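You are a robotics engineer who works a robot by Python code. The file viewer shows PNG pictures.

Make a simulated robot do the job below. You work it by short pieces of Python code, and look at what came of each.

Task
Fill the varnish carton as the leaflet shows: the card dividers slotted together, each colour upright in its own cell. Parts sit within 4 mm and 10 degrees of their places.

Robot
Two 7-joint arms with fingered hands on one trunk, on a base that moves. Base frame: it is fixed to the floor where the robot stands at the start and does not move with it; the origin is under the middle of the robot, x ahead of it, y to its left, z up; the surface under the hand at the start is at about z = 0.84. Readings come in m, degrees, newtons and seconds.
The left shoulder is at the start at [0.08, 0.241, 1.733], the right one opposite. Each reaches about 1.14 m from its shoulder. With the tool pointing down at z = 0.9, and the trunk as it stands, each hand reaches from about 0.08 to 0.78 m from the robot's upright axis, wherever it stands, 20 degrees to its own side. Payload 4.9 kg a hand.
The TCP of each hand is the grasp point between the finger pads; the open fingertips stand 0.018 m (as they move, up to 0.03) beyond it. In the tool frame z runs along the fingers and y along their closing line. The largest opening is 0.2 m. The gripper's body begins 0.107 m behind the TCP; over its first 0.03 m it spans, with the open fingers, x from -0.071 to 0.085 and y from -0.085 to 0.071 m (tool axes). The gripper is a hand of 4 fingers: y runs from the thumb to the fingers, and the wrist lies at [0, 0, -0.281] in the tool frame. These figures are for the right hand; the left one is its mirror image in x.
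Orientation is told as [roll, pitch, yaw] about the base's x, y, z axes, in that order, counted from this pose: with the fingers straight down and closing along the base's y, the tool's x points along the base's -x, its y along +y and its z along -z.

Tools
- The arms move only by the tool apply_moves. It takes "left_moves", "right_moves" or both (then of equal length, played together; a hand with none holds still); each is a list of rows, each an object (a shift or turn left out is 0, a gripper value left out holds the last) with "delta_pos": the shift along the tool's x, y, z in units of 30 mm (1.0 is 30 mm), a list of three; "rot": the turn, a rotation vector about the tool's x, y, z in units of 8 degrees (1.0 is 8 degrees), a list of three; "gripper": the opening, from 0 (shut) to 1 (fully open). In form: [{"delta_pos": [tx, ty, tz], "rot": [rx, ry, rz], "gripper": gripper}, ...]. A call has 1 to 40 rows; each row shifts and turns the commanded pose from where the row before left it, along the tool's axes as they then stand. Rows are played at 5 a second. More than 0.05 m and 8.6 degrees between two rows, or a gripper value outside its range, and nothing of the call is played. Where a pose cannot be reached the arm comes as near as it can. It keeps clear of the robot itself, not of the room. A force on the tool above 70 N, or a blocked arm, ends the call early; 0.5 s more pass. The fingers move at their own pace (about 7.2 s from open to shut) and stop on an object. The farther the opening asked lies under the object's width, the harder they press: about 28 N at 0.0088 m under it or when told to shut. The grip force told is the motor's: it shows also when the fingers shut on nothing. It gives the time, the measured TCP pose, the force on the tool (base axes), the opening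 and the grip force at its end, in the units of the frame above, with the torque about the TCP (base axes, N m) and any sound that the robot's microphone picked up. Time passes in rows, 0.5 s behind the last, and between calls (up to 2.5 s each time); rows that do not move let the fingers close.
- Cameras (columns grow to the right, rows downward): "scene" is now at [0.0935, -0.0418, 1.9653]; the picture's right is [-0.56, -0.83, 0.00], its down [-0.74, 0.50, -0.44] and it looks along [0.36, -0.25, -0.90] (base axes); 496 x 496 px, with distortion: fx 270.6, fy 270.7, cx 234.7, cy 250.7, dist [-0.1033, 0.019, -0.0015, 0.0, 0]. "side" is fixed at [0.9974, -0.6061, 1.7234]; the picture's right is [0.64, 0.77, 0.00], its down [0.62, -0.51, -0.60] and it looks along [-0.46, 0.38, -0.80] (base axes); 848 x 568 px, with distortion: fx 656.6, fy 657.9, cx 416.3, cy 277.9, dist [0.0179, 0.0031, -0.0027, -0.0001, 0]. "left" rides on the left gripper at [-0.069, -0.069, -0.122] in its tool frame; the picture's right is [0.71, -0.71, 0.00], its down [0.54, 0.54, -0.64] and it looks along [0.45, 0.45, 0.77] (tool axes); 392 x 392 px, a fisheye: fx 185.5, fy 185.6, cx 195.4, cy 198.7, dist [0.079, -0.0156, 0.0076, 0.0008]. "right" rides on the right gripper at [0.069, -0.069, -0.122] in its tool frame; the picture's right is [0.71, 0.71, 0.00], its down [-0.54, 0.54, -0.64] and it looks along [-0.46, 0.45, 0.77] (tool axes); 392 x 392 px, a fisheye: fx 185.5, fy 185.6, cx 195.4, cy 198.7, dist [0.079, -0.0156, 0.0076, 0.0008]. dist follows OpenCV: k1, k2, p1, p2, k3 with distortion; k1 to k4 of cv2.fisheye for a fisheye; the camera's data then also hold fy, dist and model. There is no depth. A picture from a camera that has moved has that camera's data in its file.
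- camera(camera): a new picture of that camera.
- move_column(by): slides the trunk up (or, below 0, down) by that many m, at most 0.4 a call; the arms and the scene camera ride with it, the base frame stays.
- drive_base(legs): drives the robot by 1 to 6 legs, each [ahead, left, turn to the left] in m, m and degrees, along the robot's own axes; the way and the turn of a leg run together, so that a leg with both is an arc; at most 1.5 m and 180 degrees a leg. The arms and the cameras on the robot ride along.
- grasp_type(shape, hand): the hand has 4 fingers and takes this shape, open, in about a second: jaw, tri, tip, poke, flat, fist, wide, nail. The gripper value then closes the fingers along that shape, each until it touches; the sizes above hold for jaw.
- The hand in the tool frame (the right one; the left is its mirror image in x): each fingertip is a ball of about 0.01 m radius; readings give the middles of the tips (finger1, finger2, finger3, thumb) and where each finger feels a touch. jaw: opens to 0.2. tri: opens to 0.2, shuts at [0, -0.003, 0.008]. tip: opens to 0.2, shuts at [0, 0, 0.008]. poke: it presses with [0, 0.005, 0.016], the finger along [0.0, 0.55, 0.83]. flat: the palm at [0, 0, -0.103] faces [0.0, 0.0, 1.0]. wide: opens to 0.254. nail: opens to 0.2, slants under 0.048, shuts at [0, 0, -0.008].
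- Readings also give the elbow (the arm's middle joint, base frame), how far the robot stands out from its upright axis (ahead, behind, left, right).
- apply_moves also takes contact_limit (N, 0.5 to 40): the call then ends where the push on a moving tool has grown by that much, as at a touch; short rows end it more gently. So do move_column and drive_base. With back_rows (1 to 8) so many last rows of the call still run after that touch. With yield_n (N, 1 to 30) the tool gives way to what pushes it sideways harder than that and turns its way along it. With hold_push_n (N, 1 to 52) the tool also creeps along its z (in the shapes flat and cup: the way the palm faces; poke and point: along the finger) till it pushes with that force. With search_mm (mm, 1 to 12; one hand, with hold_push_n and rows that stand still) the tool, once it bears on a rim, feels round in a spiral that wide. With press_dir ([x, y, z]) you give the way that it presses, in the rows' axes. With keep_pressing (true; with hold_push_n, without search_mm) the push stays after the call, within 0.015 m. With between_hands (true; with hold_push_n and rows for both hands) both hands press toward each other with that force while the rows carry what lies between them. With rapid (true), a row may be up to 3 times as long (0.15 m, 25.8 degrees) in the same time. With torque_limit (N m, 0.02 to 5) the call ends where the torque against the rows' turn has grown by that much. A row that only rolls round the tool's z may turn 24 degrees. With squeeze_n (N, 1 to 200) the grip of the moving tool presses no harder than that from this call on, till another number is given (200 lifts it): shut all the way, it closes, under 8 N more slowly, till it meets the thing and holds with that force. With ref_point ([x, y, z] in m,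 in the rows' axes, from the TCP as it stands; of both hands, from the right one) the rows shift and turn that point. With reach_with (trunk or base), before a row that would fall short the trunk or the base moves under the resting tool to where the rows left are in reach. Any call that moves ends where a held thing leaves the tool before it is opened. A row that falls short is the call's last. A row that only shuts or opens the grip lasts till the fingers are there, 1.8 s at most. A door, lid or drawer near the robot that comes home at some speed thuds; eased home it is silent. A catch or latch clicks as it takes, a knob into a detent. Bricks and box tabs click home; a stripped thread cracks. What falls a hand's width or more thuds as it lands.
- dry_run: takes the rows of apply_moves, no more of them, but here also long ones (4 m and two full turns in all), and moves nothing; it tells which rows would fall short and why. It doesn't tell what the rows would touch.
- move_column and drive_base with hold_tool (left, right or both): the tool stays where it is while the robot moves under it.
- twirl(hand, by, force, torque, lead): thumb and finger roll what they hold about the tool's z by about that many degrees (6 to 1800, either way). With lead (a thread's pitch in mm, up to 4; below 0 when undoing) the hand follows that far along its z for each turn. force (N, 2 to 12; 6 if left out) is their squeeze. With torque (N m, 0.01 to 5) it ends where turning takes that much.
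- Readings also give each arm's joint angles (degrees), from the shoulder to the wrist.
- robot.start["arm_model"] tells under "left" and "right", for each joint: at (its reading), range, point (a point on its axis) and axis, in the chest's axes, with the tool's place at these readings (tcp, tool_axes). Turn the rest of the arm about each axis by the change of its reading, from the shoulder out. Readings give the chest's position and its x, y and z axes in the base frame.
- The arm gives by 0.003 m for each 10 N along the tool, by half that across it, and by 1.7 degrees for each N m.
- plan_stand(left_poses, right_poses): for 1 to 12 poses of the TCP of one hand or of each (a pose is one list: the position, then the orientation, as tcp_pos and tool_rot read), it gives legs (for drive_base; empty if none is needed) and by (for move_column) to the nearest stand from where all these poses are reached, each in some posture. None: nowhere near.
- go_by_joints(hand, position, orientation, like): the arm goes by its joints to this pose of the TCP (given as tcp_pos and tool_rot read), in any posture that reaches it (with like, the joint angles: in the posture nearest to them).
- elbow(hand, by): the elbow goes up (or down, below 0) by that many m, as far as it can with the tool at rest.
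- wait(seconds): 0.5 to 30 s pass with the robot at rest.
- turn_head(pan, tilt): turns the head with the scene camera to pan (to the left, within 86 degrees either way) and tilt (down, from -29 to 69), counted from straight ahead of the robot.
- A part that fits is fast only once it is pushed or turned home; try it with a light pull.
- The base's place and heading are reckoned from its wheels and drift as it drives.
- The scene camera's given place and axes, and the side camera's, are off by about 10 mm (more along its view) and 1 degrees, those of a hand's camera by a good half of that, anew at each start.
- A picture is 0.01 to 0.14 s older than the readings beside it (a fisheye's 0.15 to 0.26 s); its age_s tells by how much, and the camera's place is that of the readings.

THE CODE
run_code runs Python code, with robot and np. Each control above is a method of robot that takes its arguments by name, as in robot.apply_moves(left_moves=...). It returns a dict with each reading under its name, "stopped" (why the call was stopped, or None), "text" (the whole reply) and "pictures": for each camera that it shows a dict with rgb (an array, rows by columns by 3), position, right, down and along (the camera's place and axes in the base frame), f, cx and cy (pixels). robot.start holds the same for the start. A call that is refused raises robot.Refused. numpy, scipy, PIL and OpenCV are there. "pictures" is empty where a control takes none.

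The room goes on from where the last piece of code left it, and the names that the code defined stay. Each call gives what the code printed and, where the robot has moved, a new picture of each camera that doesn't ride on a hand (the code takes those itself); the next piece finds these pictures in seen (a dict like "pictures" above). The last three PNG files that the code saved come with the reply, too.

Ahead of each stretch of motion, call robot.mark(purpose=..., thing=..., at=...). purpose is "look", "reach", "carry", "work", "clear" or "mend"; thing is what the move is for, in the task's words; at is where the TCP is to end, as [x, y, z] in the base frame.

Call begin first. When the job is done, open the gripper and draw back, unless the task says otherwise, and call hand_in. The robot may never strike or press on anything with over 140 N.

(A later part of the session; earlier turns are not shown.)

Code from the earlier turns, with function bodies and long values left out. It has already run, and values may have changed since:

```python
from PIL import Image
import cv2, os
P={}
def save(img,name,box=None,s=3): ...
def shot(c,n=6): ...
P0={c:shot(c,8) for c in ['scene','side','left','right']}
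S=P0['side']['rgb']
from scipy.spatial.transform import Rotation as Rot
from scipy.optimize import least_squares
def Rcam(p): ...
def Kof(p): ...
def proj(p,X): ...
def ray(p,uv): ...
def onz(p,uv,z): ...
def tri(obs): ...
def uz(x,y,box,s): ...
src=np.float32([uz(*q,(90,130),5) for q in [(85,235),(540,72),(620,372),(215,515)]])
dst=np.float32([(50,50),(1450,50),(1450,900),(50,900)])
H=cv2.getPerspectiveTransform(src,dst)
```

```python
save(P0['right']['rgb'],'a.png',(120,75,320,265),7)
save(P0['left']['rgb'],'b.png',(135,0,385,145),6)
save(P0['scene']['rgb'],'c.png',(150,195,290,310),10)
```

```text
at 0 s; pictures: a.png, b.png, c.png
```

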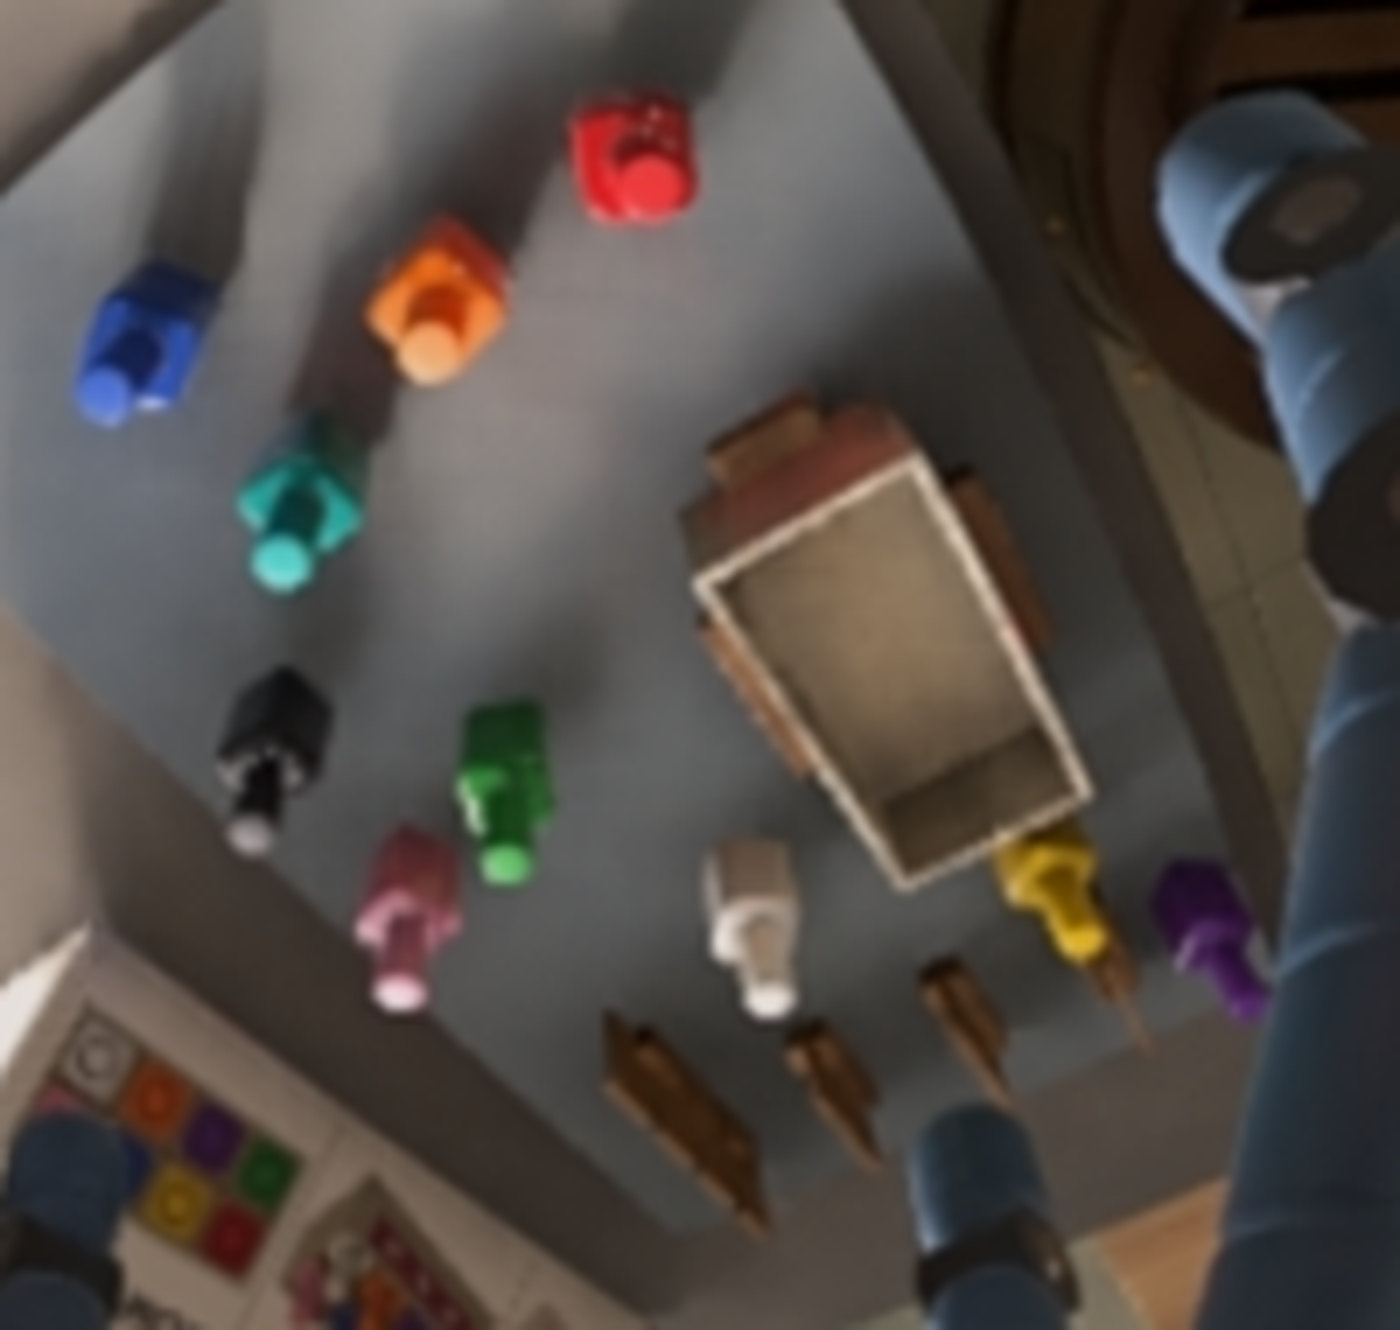

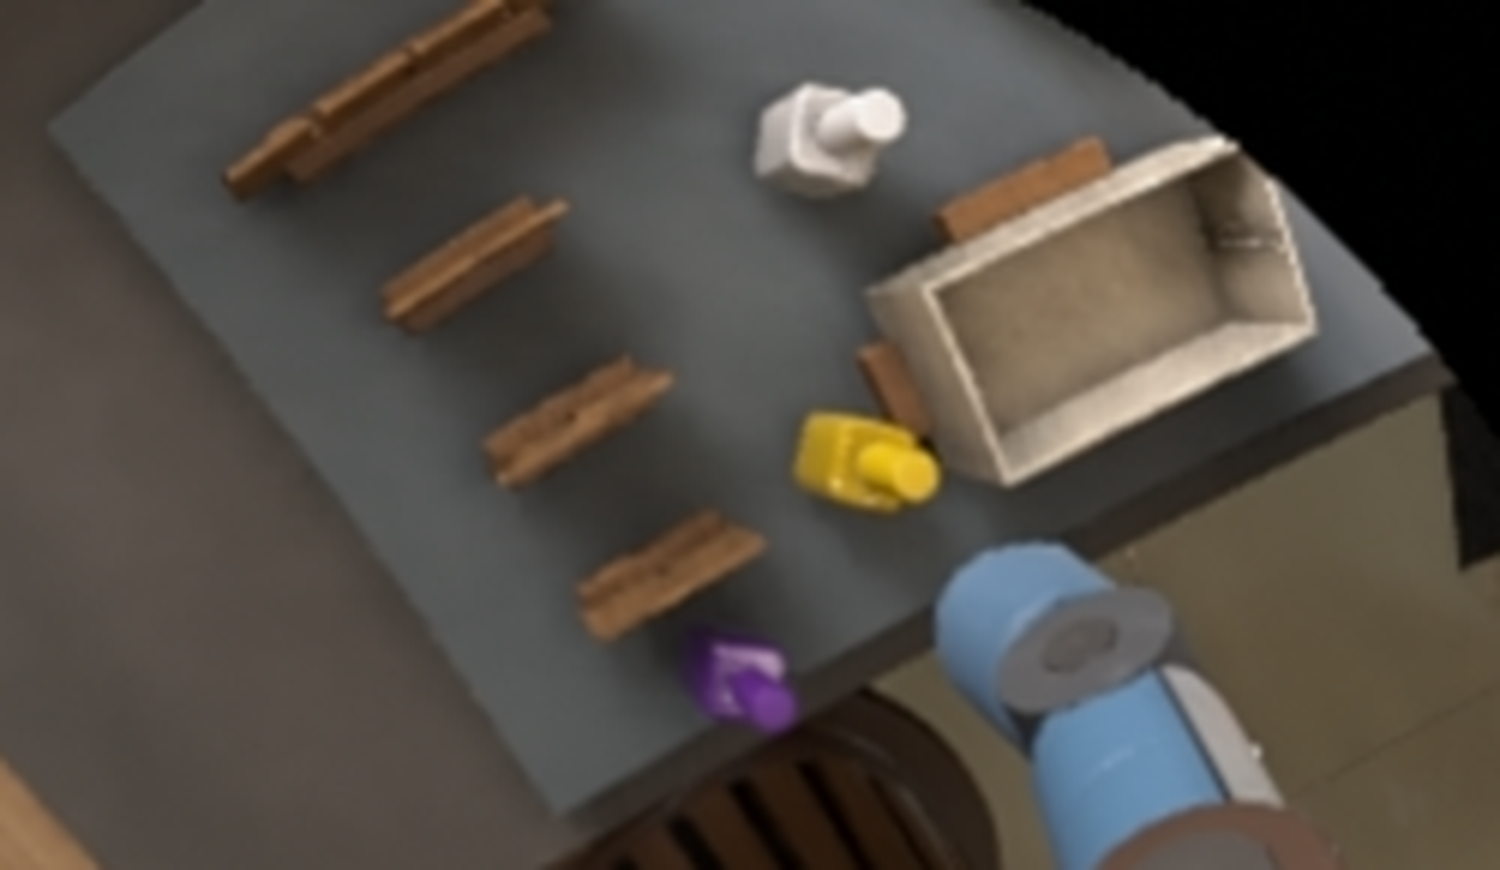

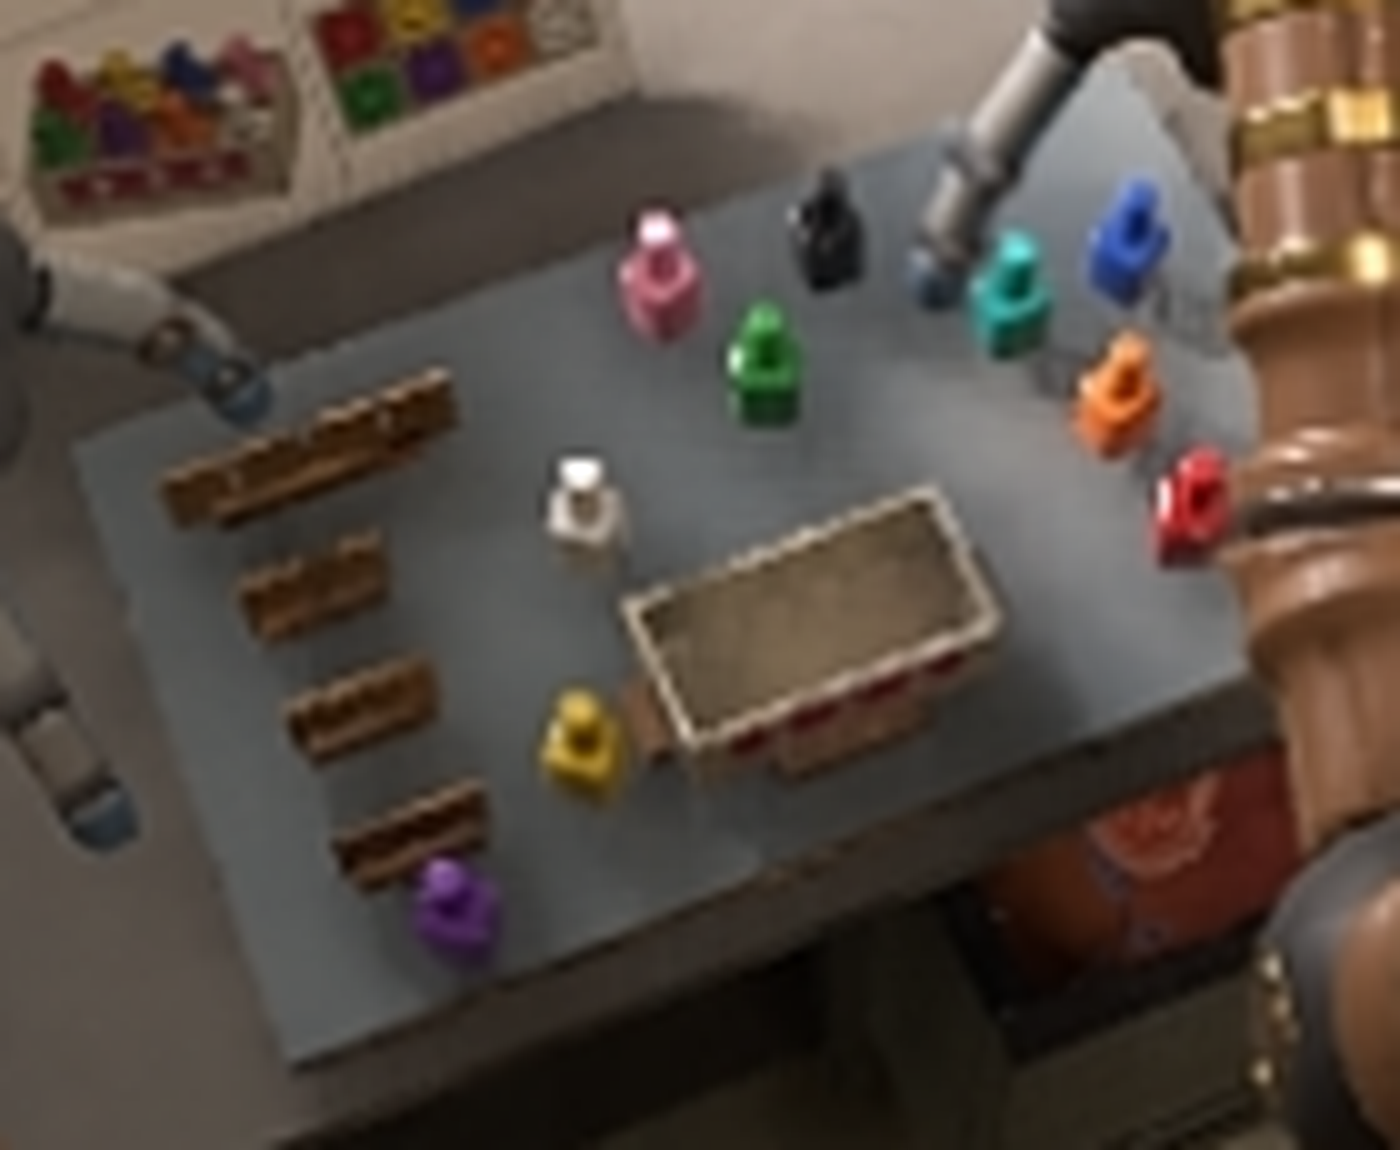

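```python
O={}
def add(view,box,s,d):
    for k,q in d.items(): O.setdefault(k,{})[view]=uz(q[0],q[1],box,s)
add('side',(280,210),5,dict(cFR=(86,510),cFL=(523,321),cBL=(637,494),cBR=(194,692),purple=(815,92),yellow=(673,285),white=(722,596),green=(456,861),pink=(654,1009),
  d1R=(804,267),d1L=(982,193),d2R=(908,416),d2L=(1091,336),d3R=(1021,574),d3L=(1210,488),dLR=(978,826),dLL=(1382,627),bFL=(988,92),bBL=(1574,825)))
add('side',(190,290),5,dict(red=(199,277),orange=(294,459),teal=(468,624),blue=(239,754),black=(808,733)))
add('side',(0,0),1,dict(bFR=(162,362)))
add('right',(120,75),7,dict(red=(652,184),orange=(428,352),blue=(105,395),teal=(281,563),black=(251,834),green=(506,863),pink=(400,992),white=(769,999),yellow=(1083,940),purple=(1247,1000),cFR=(921,453),cBR=(692,582),cBL=(904,892),cFL=(1094,796),dLR=(606,1080),dLL=(767,1236),d3L=(880,1168),d1L=(1150,1055)))
add('right',(0,0),2.5,dict(bFR=(530,80)))
add('left',(135,0),6,dict(white=(880,115),yellow=(915,474),purple=(771,706),cBL=(922,287),cFL=(1007,486),cFR=(1317,330),cBR=(1236,142),d3L=(388,314),d3R=(568,205),d2L=(502,482),d2R=(672,377),d1L=(606,638),d1R=(765,542),dLL=(226,182),bBL=(47,128),bFL=(562,815)))
add('scene',(150,195),10,dict(pink=(655,226),green=(767,316),white=(580,472),yellow=(578,706),purple=(441,875),teal=(1018,246),blue=(1141,192),orange=(1132,348),red=(1208,463),black=(829,183),cBL=(622,603),cBR=(935,484),cFR=(1001,622),cFL=(692,752),bBL=(72,445),bFL=(293,1063)))
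def adj(p,d):
    q=dict(p); R=Rcam(p); q['position']=p['position']+d[:3]@R
    R2=Rot.from_rotvec(d[3:]).as_matrix().T@R
    q['right'],q['down'],q['along']=R2; return q
names=list(O); cams=['side','scene','left','right']
X0={k:tri([(P0[c],uv) for c,uv in O[k].items()])[0] for k in names}
for k in names: print(k,X0[k].round(4))
caps=['red','orange','blue','teal','black','green','pink','white','yellow','purple']
def res(x):
    C={c:adj(P0[c],x[6*i:6*i+6]) for i,c in enumerate(cams)}
    X=dict(zip(names,x[24:].reshape(-1,3))); r=[]
    for k in names:
        for c,uv in O[k].items(): r+=list((proj(C[c],X[k])-uv)/0.4)
    for i,c in enumerate(cams):
        f=1 if i<2 else .55
        r+=list(x[6*i:6*i+3]/(.007*f))+list(x[6*i+3:6*i+6]/np.radians(.6*f))
    for g in [caps,['cFR','cFL','cBL','cBR'],['bFL','bBL','bFR'],['d1R','d1L','d2R','d2L','d3R','d3L'],['dLR','dLL']]:
        z=np.array([X[k][2] for k in g]); r+=list((z-z.mean())/.0003)
    return np.array(r)
sol=least_squares(res,np.r_[np.zeros(24),np.concatenate([X0[k] for k in names])],loss='soft_l1',x_scale=.01)
print(sol.cost,np.abs(sol.fun).max())
D={c:sol.x[6*i:6*i+6] for i,c in enumerate(cams)}
for c in cams: print(c,(D[c][:3]*1000).round(1),np.degrees(D[c][3:]).round(2))
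X=dict(zip(names,sol.x[24:].reshape(-1,3)))
for k in names: print(k,X[k].round(4))
for a,b in [('cFR','cFL'),('cBR','cBL'),('cFR','cBR'),('cFL','cBL'),('d1R','d1L'),('d2R','d2L'),('d3R','d3L'),('dLR','dLL'),('bFR','bFL'),('bFL','bBL')]:
    v=X[b]-X[a]; print(a,b,round(np.linalg.norm(v),4),round(np.degrees(np.arctan2(v[1],v[0])),1),((X[a]+X[b])/2).round(4))
```

```text
cFR [ 0.4632 -0.3842  0.9025]
cFL [ 0.488  -0.2391  0.9012]
cBL [ 0.5624 -0.2523  0.9022]
cBR [ 0.5362 -0.3959  0.8993]
purple [ 0.4883 -0.1198  0.9228]
yellow [ 0.5212 -0.2057  0.9253]
white [ 0.6171 -0.2657  0.9251]
green [ 0.6368 -0.3757  0.9258]
pink [ 0.7048 -0.3609  0.9256]
d1R [ 0.5227 -0.1602  0.8975]
d1L [ 0.5388 -0.0971  0.9028]
d2R [ 0.5864 -0.1714  0.8946]
d2L [ 0.5981 -0.1048  0.8928]
d3R [ 0.6507 -0.1833  0.8939]
d3L [ 0.6664 -0.1186  0.8988]
dLR [ 0.707  -0.2599  0.9081]
dLL [ 0.7333 -0.1145  0.899 ]
bFL [ 0.4765 -0.0281  0.8501]
bBL [ 0.8026 -0.085   0.8429]
red [ 0.4662 -0.4947  0.9248]
orange [ 0.5327 -0.5031  0.9255]
teal [ 0.6036 -0.4925  0.9271]
blue [ 0.5968 -0.5568  0.9275]
black [ 0.6828 -0.4411  0.9256]
bFR [ 0.3912 -0.5831  0.8822]
31.11720738202894 5.3274818351655995
side [ 9.1 -1.2  3.7] [-0.16  0.03 -0.71]
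scene [ 5.6 -1.6 -0.6] [ 0.48  0.12 -0.31]
left [-1.2 -0.5 -1.5] [ 0.16 -0.22  0.25]
right [ 0.9 -1.7 -0.5] [-0.26  0.27  0.23]
cFR [ 0.4666 -0.3857  0.9056]
cFL [ 0.4917 -0.2412  0.9056]
cBL [ 0.5652 -0.2541  0.9057]
cBR [ 0.5392 -0.3962  0.9055]
purple [ 0.492  -0.1228  0.929 ]
yellow [ 0.5243 -0.2076  0.9291]
white [ 0.6201 -0.267   0.9292]
green [ 0.6406 -0.3764  0.9292]
pink [ 0.7079 -0.3618  0.9292]
d1R [ 0.5288 -0.1575  0.9014]
d1L [ 0.5409 -0.0927  0.9015]
d2R [ 0.5927 -0.1692  0.9014]
d2L [ 0.6049 -0.1039  0.9013]
d3R [ 0.6565 -0.1809  0.9013]
d3L [ 0.6694 -0.1155  0.9013]
dLR [ 0.7109 -0.2476  0.9006]
dLL [ 0.736  -0.1109  0.9006]
bFL [ 0.4823 -0.0319  0.855 ]
bBL [ 0.8053 -0.0889  0.8549]
red [ 0.4707 -0.4958  0.9291]
orange [ 0.5371 -0.5041  0.9291]
teal [ 0.6075 -0.4934  0.9292]
blue [ 0.6014 -0.5575  0.9291]
black [ 0.6873 -0.442   0.9292]
bFR [ 0.3851 -0.579   0.855 ]
cFR cFL 0.1467 80.1 [ 0.4792 -0.3135  0.9056]
cBR cBL 0.1445 79.6 [ 0.5522 -0.3252  0.9056]
cFR cBR 0.0733 -8.3 [ 0.5029 -0.391   0.9056]
cFL cBL 0.0746 -10.0 [ 0.5285 -0.2477  0.9057]
d1R d1L 0.0659 79.4 [ 0.5348 -0.1251  0.9015]
d2R d2L 0.0664 79.5 [ 0.5988 -0.1366  0.9014]
d3R d3L 0.0667 78.8 [ 0.6629 -0.1482  0.9013]
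dLR dLL 0.139 79.6 [ 0.7235 -0.1792  0.9006]
bFR bFL 0.5557 79.9 [ 0.4337 -0.3055  0.855 ]
bFL bBL 0.328 -10.0 [ 0.6438 -0.0604  0.855 ]
at 0 s; pictures: none, as the robot has not moved
```

```python
R0=np.diag([-1.,1,-1])
def Rof(rpy): return Rot.from_euler('xyz',rpy,degrees=True).as_matrix()@R0
def rpy_of(R): return Rot.from_matrix(R@R0).as_euler('xyz',degrees=True)
def Rz(a): return Rot.from_euler('z',a,degrees=True).as_matrix()
CC=(X['cFR']+X['cFL']+X['cBL']+X['cBR'])/4
U=Rz(-10)[:,0];V=Rz(-10)[:,1];Z=np.array([0,0,1.])
for k in names: print(k,(1000*np.array([(X[k]-CC)@U,(X[k]-CC)@V])).round(1),end='; ')
print()
print(robot.plan_stand(right_poses=[[.7235,-.179,.89,0,0,-100],[.7235,-.179,1.0,0,0,-100],[.535,-.125,.89,0,0,-100],[.516,-.32,.89,0,0,-10],[.516,-.32,1.05,0,0,-100],[.708,-.362,.915,0,0,-90],[.601,-.5575,.915,0,0,-90],[.47,-.496,1.02,0,0,-90],[.492,-.123,1.02,0,0,-90]]))
CS=adj(P0['side'],D['side'])
def topview(p,c,z,half=.03,n=360,yaw=0,hv=None):
    # picture: up = +u (yaw), left = +v
    hv=hv or half; m=int(round(n*hv/half))
    a=(half-(np.arange(n)+.5)*2*half/n); b=(hv-(np.arange(m)+.5)*2*hv/m)
    R=Rz(yaw); G=np.array([c[0],c[1],z])+a[:,None,None]*R[:,0]+b[None,:,None]*R[:,1]
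    uv=proj(p,G).astype(np.float32)
    return cv2.remap(p['rgb'],uv[...,0],uv[...,1],cv2.INTER_CUBIC)
save(S,'a.png',(290,268,415,372),12)
save(S,'b.png',(465,298,565,398),13)
save(S,'c.png',(95,170,325,375),6)
```

```text
cFR [-36.8 -73.9]; cFL [-37.2  72.8]; cBL [37.5 72.8]; cBR [ 36.5 -71.7]; purple [-57.5 189.5]; yellow [-11.  111.5]; white [93.7 69.6]; green [132.9 -34.5]; pink [196.7  -8.4]; d1R [-15.2 161.6]; d1L [-14.6 227.5]; d2R [ 49.8 161.2]; d2L [ 50.4 227.6]; d3R [114.6 160.7]; d3L [116.  227.4]; dLR [179.8 104.5]; dLL [180.8 243.6]; bFL [-82.8 277.2]; bBL [245.2 277.2]; red [ -13.6 -181.6]; orange [  53.2 -178.3]; teal [ 120.6 -155.5]; blue [ 125.7 -219.7]; black [190.3 -91. ]; bFR [ -83.5 -278.5]; 
{'stopped': None, 'text': 'legs: []\nby: -0.3', 'legs': [], 'by': -0.3, 'pictures': {}}
at 0 s; pictures: scene, side, a.png, b.png, c.png
```

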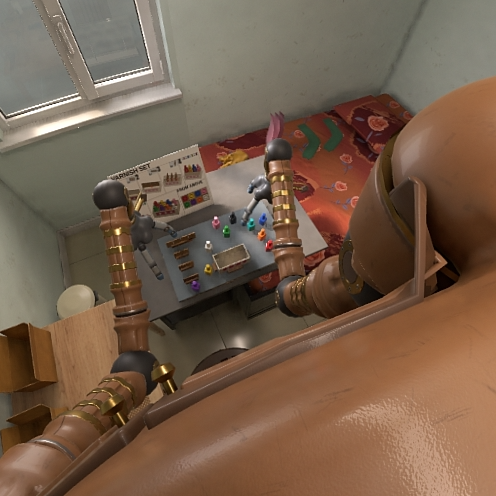

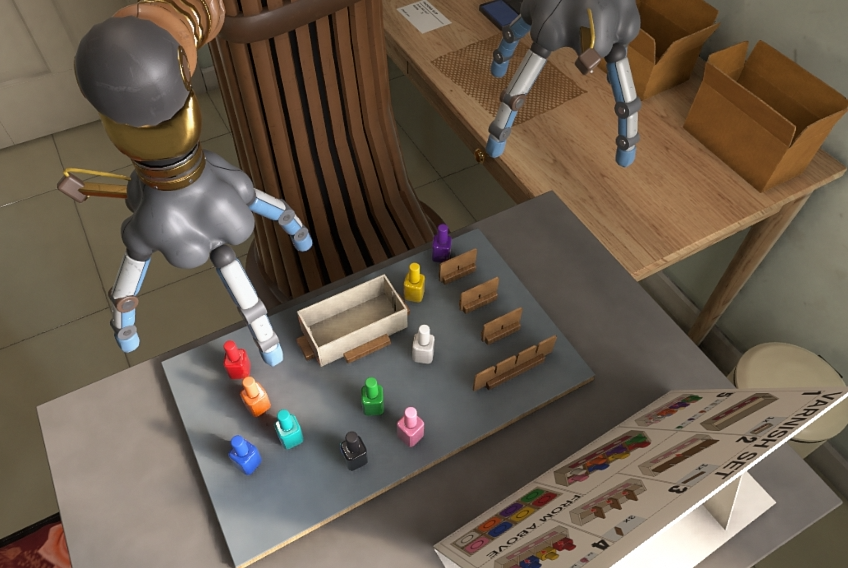

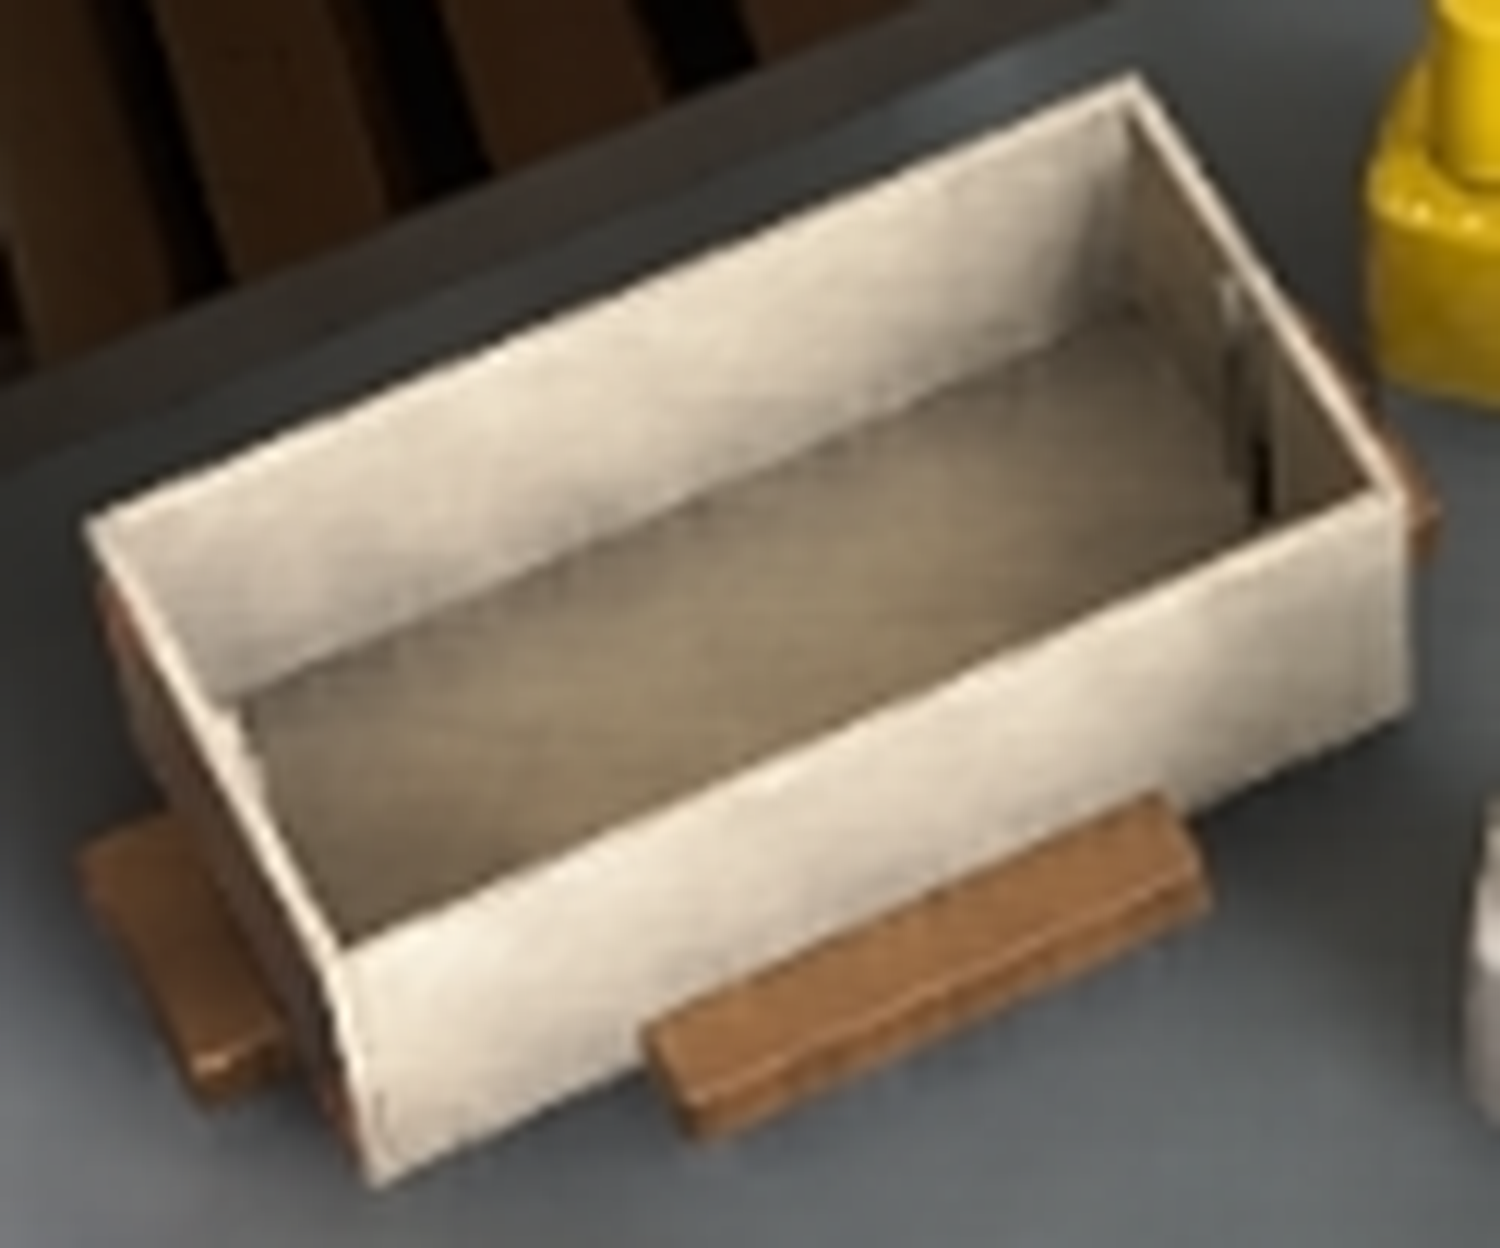

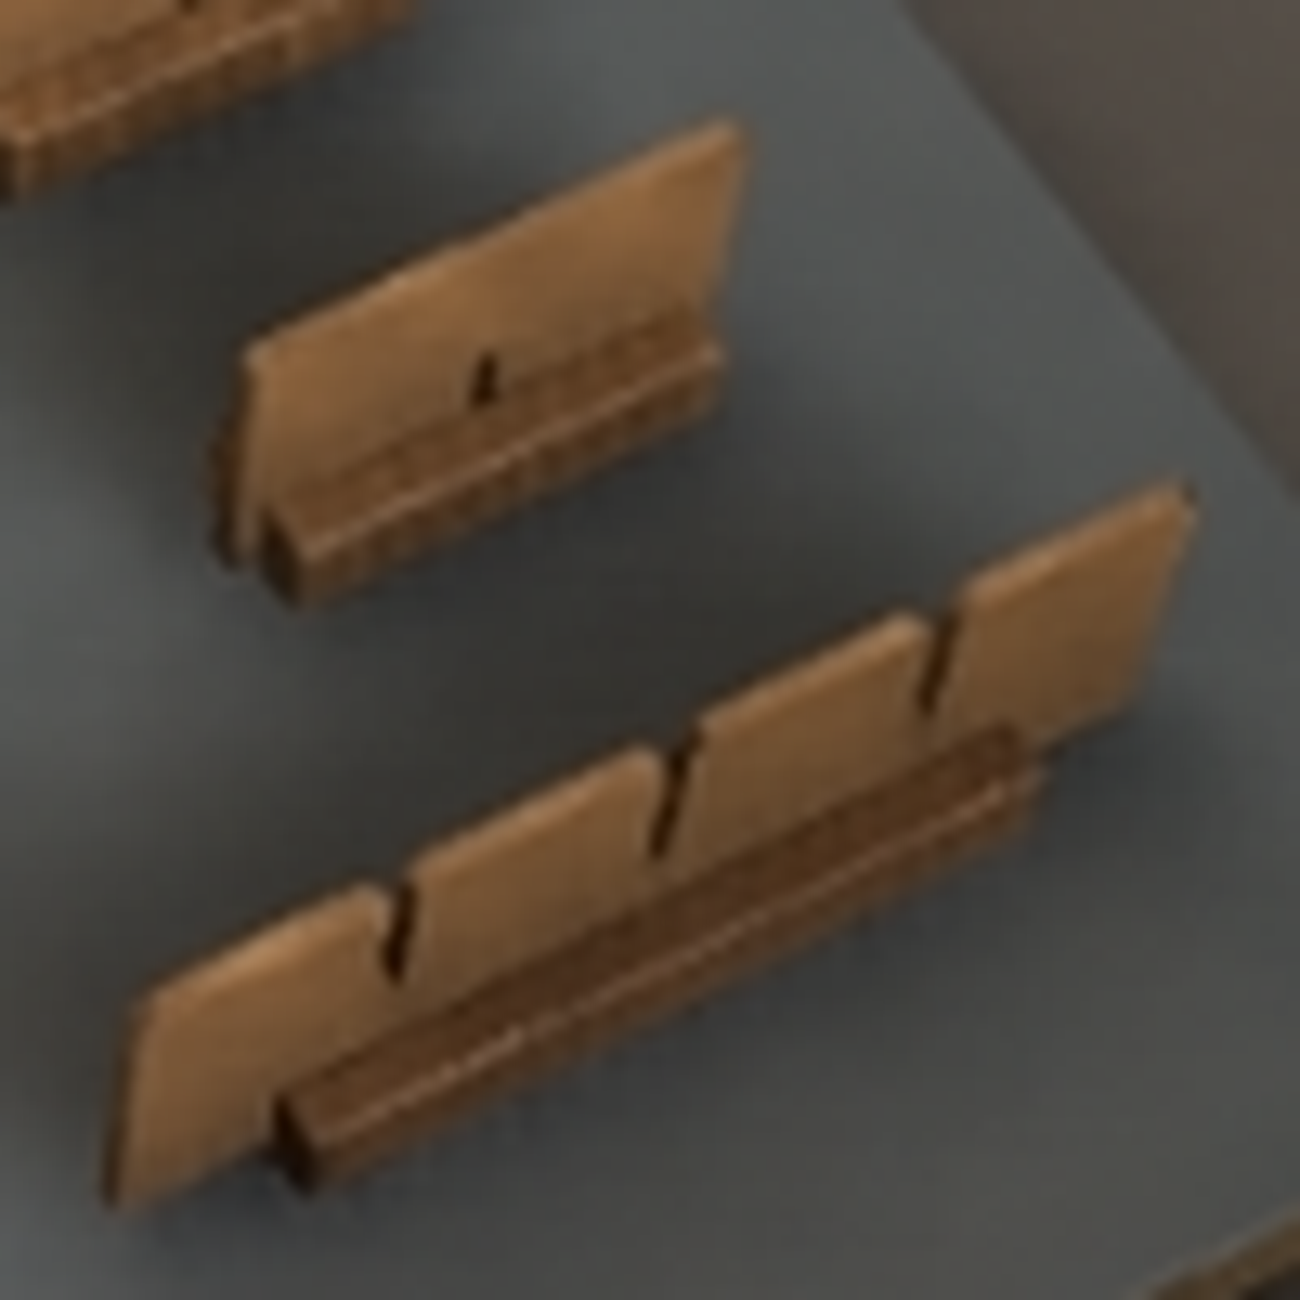

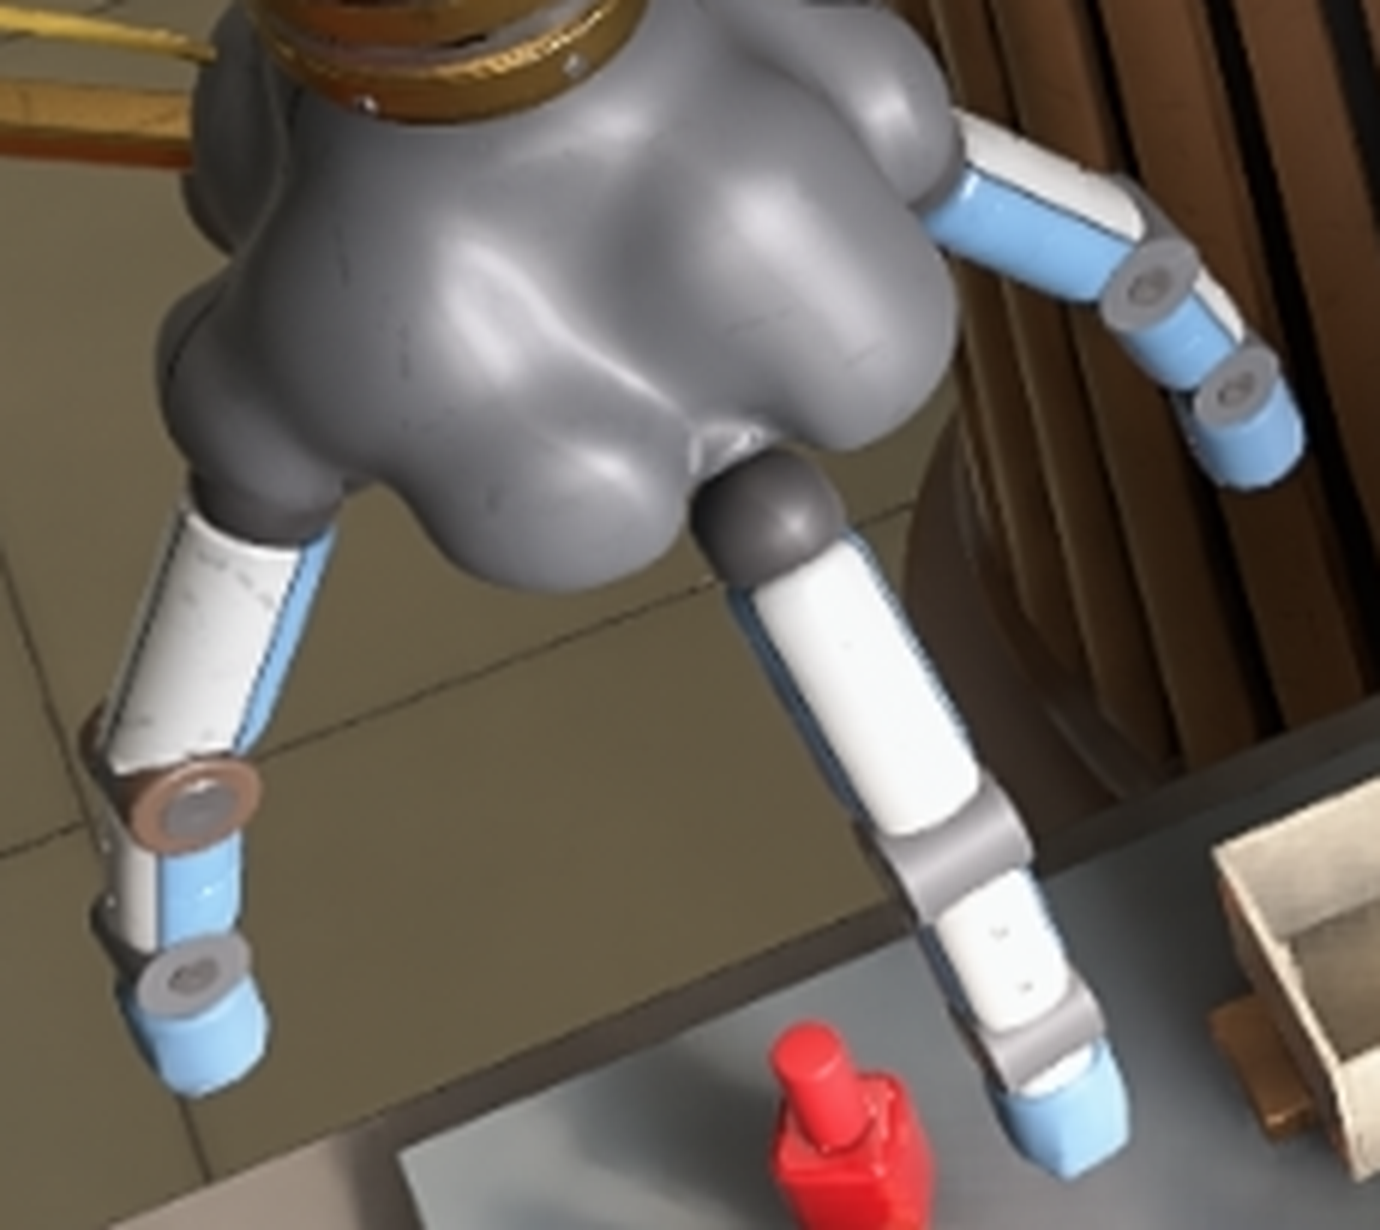

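```python
from scipy.spatial.transform import Slerp
def rows_between(poses,p,R):
    rows=[]
    for q in poses:
        pn,Rn=q[0],q[1]
        row={'delta_pos':(R.T@(pn-p)/.03).tolist(),'rot':(np.degrees(Rot.from_matrix(R.T@Rn).as_rotvec())/8).tolist()}
        if len(q)>2 and q[2] is not None: row['gripper']=float(q[2])
        rows.append(row); p,R=pn,Rn
    return rows
st=robot.start
cmd={h:[np.array(st[h+'_tcp_pos']),Rof(st[h+'_tool_rot'])] for h in ['left','right']}
for q in [[.7235,-.179,.89,-100],[.7235,-.179,1.0,-100],[.663,-.148,.89,-100],[.535,-.125,.89,-100],[.516,-.32,.89,-10],[.516,-.32,1.05,-100],[.708,-.362,.915,-90],[.601,-.5575,.915,-90],[.47,-.496,1.02,-90],[.492,-.123,1.02,-90]]:
    r=robot.dry_run(right_moves=rows_between([(np.array(q[:3]),Rof([0,0,q[3]]))],*cmd['right']))
    print(q,r['text'],'|',robot.plan_stand(right_poses=[q[:3]+[0,0,q[3]]])['text'].replace('\n',' '))
# leaflet corners
CSC=adj(P0['scene'],D['scene']); CR=adj(P0['right'],D['right']); CL=adj(P0['left'],D['left'])
print(tri([(CS,uz(55,708,(420,370),4)),(CSC,uz(620,372,(90,130),5))]))
print(tri([(CS,uz(1003,82,(420,370),4)),(CL,uz(240,68,(0,0),2.5))]))
print(tri([(CS,uz(1740,68,(420,370),4)),(CSC,uz(85,235,(90,130),5))]))
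```

```text
[0.7235, -0.179, 0.89, -100] every row is in reach
right fingertips at the last pose, as now bent (base frame): [[0.741, -0.071, 0.884], [0.83, -0.197, 0.884], [0.703, -0.285, 0.884], [0.614, -0.159, 0.884]] | legs: [[0.075, 0.0, 0.0]] by: -0.2
[0.7235, -0.179, 1.0, -100] every row is in reach
right fingertips at the last pose, as now bent (base frame): [[0.741, -0.07, 0.994], [0.83, -0.197, 0.994], [0.703, -0.285, 0.994], [0.614, -0.159, 0.994]] | legs: [] by: -0.2
[0.663, -0.148, 0.89, -100] right hand would fall short: row 1 (row 1: the arm would meet the other arm; short by 0.01 m and 2.0 degrees; another posture of the arm reaches the last pose; with reach_with the robot looks for a place from which the rows are in reach)
right fingertips at the last pose, as now bent (base frame): [[0.681, -0.04, 0.883], [0.769, -0.166, 0.884], [0.643, -0.254, 0.884], [0.554, -0.128, 0.883]] | legs: [] by: -0.3
[0.535, -0.125, 0.89, -100] every row is in reach
right fingertips at the last pose, as now bent (base frame): [[0.553, -0.017, 0.883], [0.641, -0.143, 0.884], [0.515, -0.231, 0.884], [0.426, -0.105, 0.883]] | legs: [[0.075, 0.0, 0.0]] by: 0.0
[0.516, -0.32, 0.89, -10] every row is in reach
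right fingertips at the last pose, as now bent (base frame): [[0.408, -0.3, 0.883], [0.534, -0.212, 0.883], [0.622, -0.338, 0.884], [0.496, -0.427, 0.884]] | legs: [] by: -0.1
[0.516, -0.32, 1.05, -100] every row is in reach
right fingertips at the last pose, as now bent (base frame): [[0.534, -0.211, 1.043], [0.622, -0.338, 1.044], [0.496, -0.426, 1.044], [0.406, -0.3, 1.043]] | legs: [] by: 0.0
[0.708, -0.362, 0.915, -90] every row is in reach
right fingertips at the last pose, as now bent (base frame): [[0.707, -0.252, 0.909], [0.816, -0.361, 0.909], [0.707, -0.47, 0.909], [0.597, -0.361, 0.909]] | legs: [] by: -0.3
[0.601, -0.5575, 0.915, -90] every row is in reach
right fingertips at the last pose, as now bent (base frame): [[0.6, -0.447, 0.909], [0.709, -0.556, 0.909], [0.6, -0.665, 0.91], [0.49, -0.556, 0.909]] | legs: [] by: -0.2
[0.47, -0.496, 1.02, -90] every row is in reach
right fingertips at the last pose, as now bent (base frame): [[0.469, -0.386, 1.014], [0.578, -0.495, 1.014], [0.469, -0.604, 1.014], [0.359, -0.495, 1.014]] | legs: [] by: 0.0
[0.492, -0.123, 1.02, -90] every row is in reach
right fingertips at the last pose, as now bent (base frame): [[0.491, -0.013, 1.013], [0.6, -0.122, 1.013], [0.491, -0.231, 1.013], [0.381, -0.122, 1.013]] | legs: [] by: 0.0
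(array([ 0.83906831, -0.42773544,  0.83310922]), [array([ 0.6, -0.1]), array([0.2, 0. ])])
(array([ 0.89039423, -0.01540855,  0.84395927]), [array([-0.5,  0.1]), array([-0.3,  0.1])])
(array([ 1.04073991, -0.03446328,  1.10416303]), [array([ 0.4, -0.1]), array([0.1, 0. ])])
at 0 s; pictures: scene, side
```

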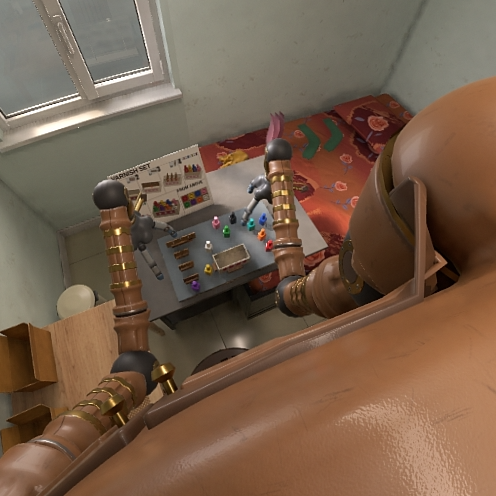

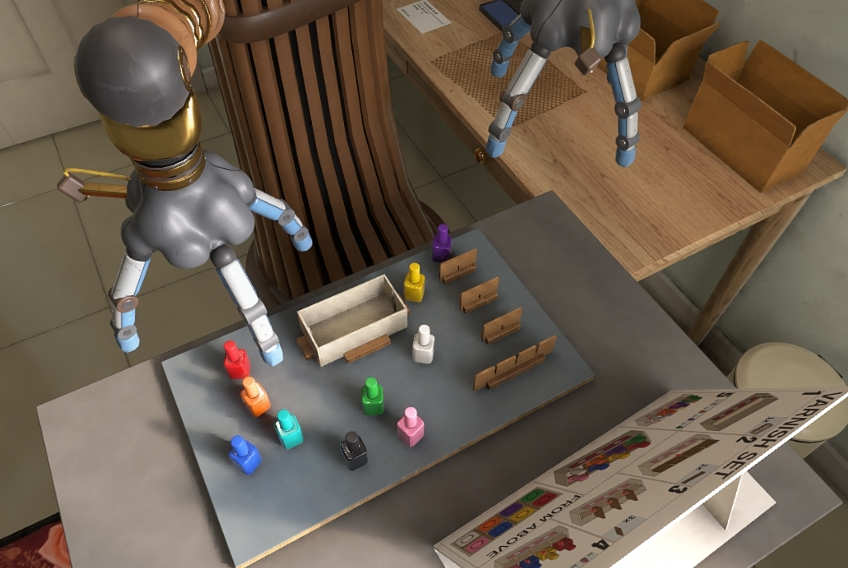

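```python
print('box',tri([(CS,(795,125)),(CSC,(30,325))]),tri([(CS,(766,190)),(CSC,(56,381))]),tri([(CS,(636,280)),(CL,uz(455,432,(0,0),2.5))]))
def show(r,h='right'):
    print(r['clock'],'stop:',r['stopped'],'| pos',r[h+'_tcp_pos'],'rot',r[h+'_tool_rot'],'F',r[h+'_ft_force'],'M',r[h+'_moment'],'open',r[h+'_opening'],'grip',r[h+'_finger_force'])
VIEWS={}
VIEWS['r0']=dict(p=P0['right'],side=P0['side'],r=st)
def look(name,r,n=5):
    VIEWS[name]=dict(p=shot('right',n),side=shot('side',n),r=r,cmd=[cmd['right'][0].copy(),cmd['right'][1].copy()])
    return VIEWS[name]
robot.mark(purpose='reach',thing='long card divider',at=[.7235,-.179,.895])
r=robot.grasp_type(shape='tip',hand='right')
print(r['text'])
r=robot.move_column(by=-0.07)
print(r['text'])
for h in cmd: cmd[h][0]=cmd[h][0]-[0,0,.07]
v=look('r1',r)
print({k:x for k,x in v['p'].items() if k!='rgb'})
save(v['p']['rgb'],'a.png',None,3)
```

```text
box (array([0.70259535, 0.52985374, 0.92761875]), [array([-3.6,  1.5]), array([-1.6, -0.4])]) (array([0.62060012, 0.76025092, 0.52955561]), [array([-26.8,   6.8]), array([-12. ,  -3.1])]) (array([ 0.68651308, -0.02161411,  1.07383192]), [array([-37.6, -73.6]), array([-46.6, -78.7])])
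clock: 0.9
left_tcp_pos: [0.5863, -0.0224, 1.1802]
left_tool_rot: [0.2, 0.2, 0.0]
left_ft_force: [0.8, 0.7, -0.6]
left_moment: [-0.02, 0.01, 0.01]
left_opening: 0.1998
left_finger_force: 0.0
left_shape: jaw
left_fingertips: [[-0.1103, 0.0001, 0.0078], [-0.0003, 0.1102, 0.0079], [0.1096, -0.0002, 0.0083], [-0.0002, -0.1097, 0.0078]]
left_joint angles: [-40.6, 18.5, 16.4, 97.9, -5.8, -115.5, 112.5]
left_elbow: [0.2273, 0.1353, 1.3216]
right_tcp_pos: [0.5205, -0.4894, 1.1202]
right_tool_rot: [0.1, 0.1, 0.0]
right_ft_force: [0.4, 0.5, -0.3]
right_moment: [0.01, -0.03, 0.02]
right_opening: 0.1998
right_finger_force: 0.1
right_shape: tip
right_fingertips: [[0.1445, -0.0007, -0.0117], [-0.0003, 0.1091, 0.0083], [-0.1447, -0.0005, -0.0118], [0.0002, -0.1096, 0.0072]]
right_joint angles: [28.7, 7.7, 0.8, 103.3, -0.1, -110.9, -119.6]
right_elbow: [0.1684, -0.2888, 1.2935]
trunk travel left (down, up): [-0.751, 0.089]
robot x, y, heading: [0.0023, 0.0042, -0.1]
stands out: [0.708, 0.3, 0.348, 0.611]
chest position: [0.0059, -0.0031, 1.7335]
chest axes: [[1.0, 0.0, -0.0033], [0.0, 1.0, 0.0016], [0.0033, -0.0016, 1.0]]
head pan, tilt: [-34.2, 63.8]
clock: 2.3
left_tcp_pos: [0.5864, -0.0218, 1.1104]
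left_tool_rot: [0.2, 0.2, 0.0]
left_ft_force: [-0.3, 0.5, -0.5]
left_moment: [-0.01, 0.04, 0.01]
left_opening: 0.1998
left_finger_force: 0.1
left_shape: jaw
left_fingertips: [[-0.1103, 0.0001, 0.0078], [-0.0003, 0.1102, 0.0079], [0.1096, -0.0002, 0.0083], [-0.0002, -0.1097, 0.0078]]
left_joint angles: [-40.7, 18.5, 16.5, 97.8, -5.8, -115.4, 112.5]
left_elbow: [0.2227, 0.1323, 1.2512]
right_tcp_pos: [0.5206, -0.4895, 1.051]
right_tool_rot: [0.1, 0.1, 0.0]
right_ft_force: [0.2, -0.1, -0.8]
right_moment: [0.0, 0.0, 0.03]
right_opening: 0.1997
right_finger_force: 0.0
right_shape: tip
right_fingertips: [[0.146, -0.0007, -0.0135], [-0.0003, 0.1091, 0.0083], [-0.1455, 0.0004, -0.0136], [0.0002, -0.1096, 0.0072]]
right_joint angles: [29.2, 7.7, 0.3, 103.3, 0.0, -110.9, -119.5]
right_elbow: [0.1664, -0.2884, 1.2255]
trunk travel left (down, up): [-0.681, 0.159]
robot x, y, heading: [0.0023, 0.0042, -0.1]
stands out: [0.708, 0.3, 0.348, 0.61]
chest position: [0.0055, -0.002, 1.6629]
chest axes: [[1.0, 0.0, -0.0034], [0.0, 1.0, 0.0016], [0.0034, -0.0016, 1.0]]
head pan, tilt: [-34.2, 63.8]
{'position': array([ 0.4512, -0.5591,  1.1729]), 'right': array([-0.7075,  0.7067,  0.0025]), 'down': array([0.5423, 0.5407, 0.6431]), 'along': array([ 0.4531,  0.4564, -0.7657]), 'f': 185.5, 'cx': 195.4, 'cy': 198.7, 'fy': 185.6, 'dist': array([ 0.079 , -0.0156,  0.0076,  0.0008]), 'model': 'fisheye', 'age_s': 0.161}
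at 2 s; pictures: scene, side, a.png
```

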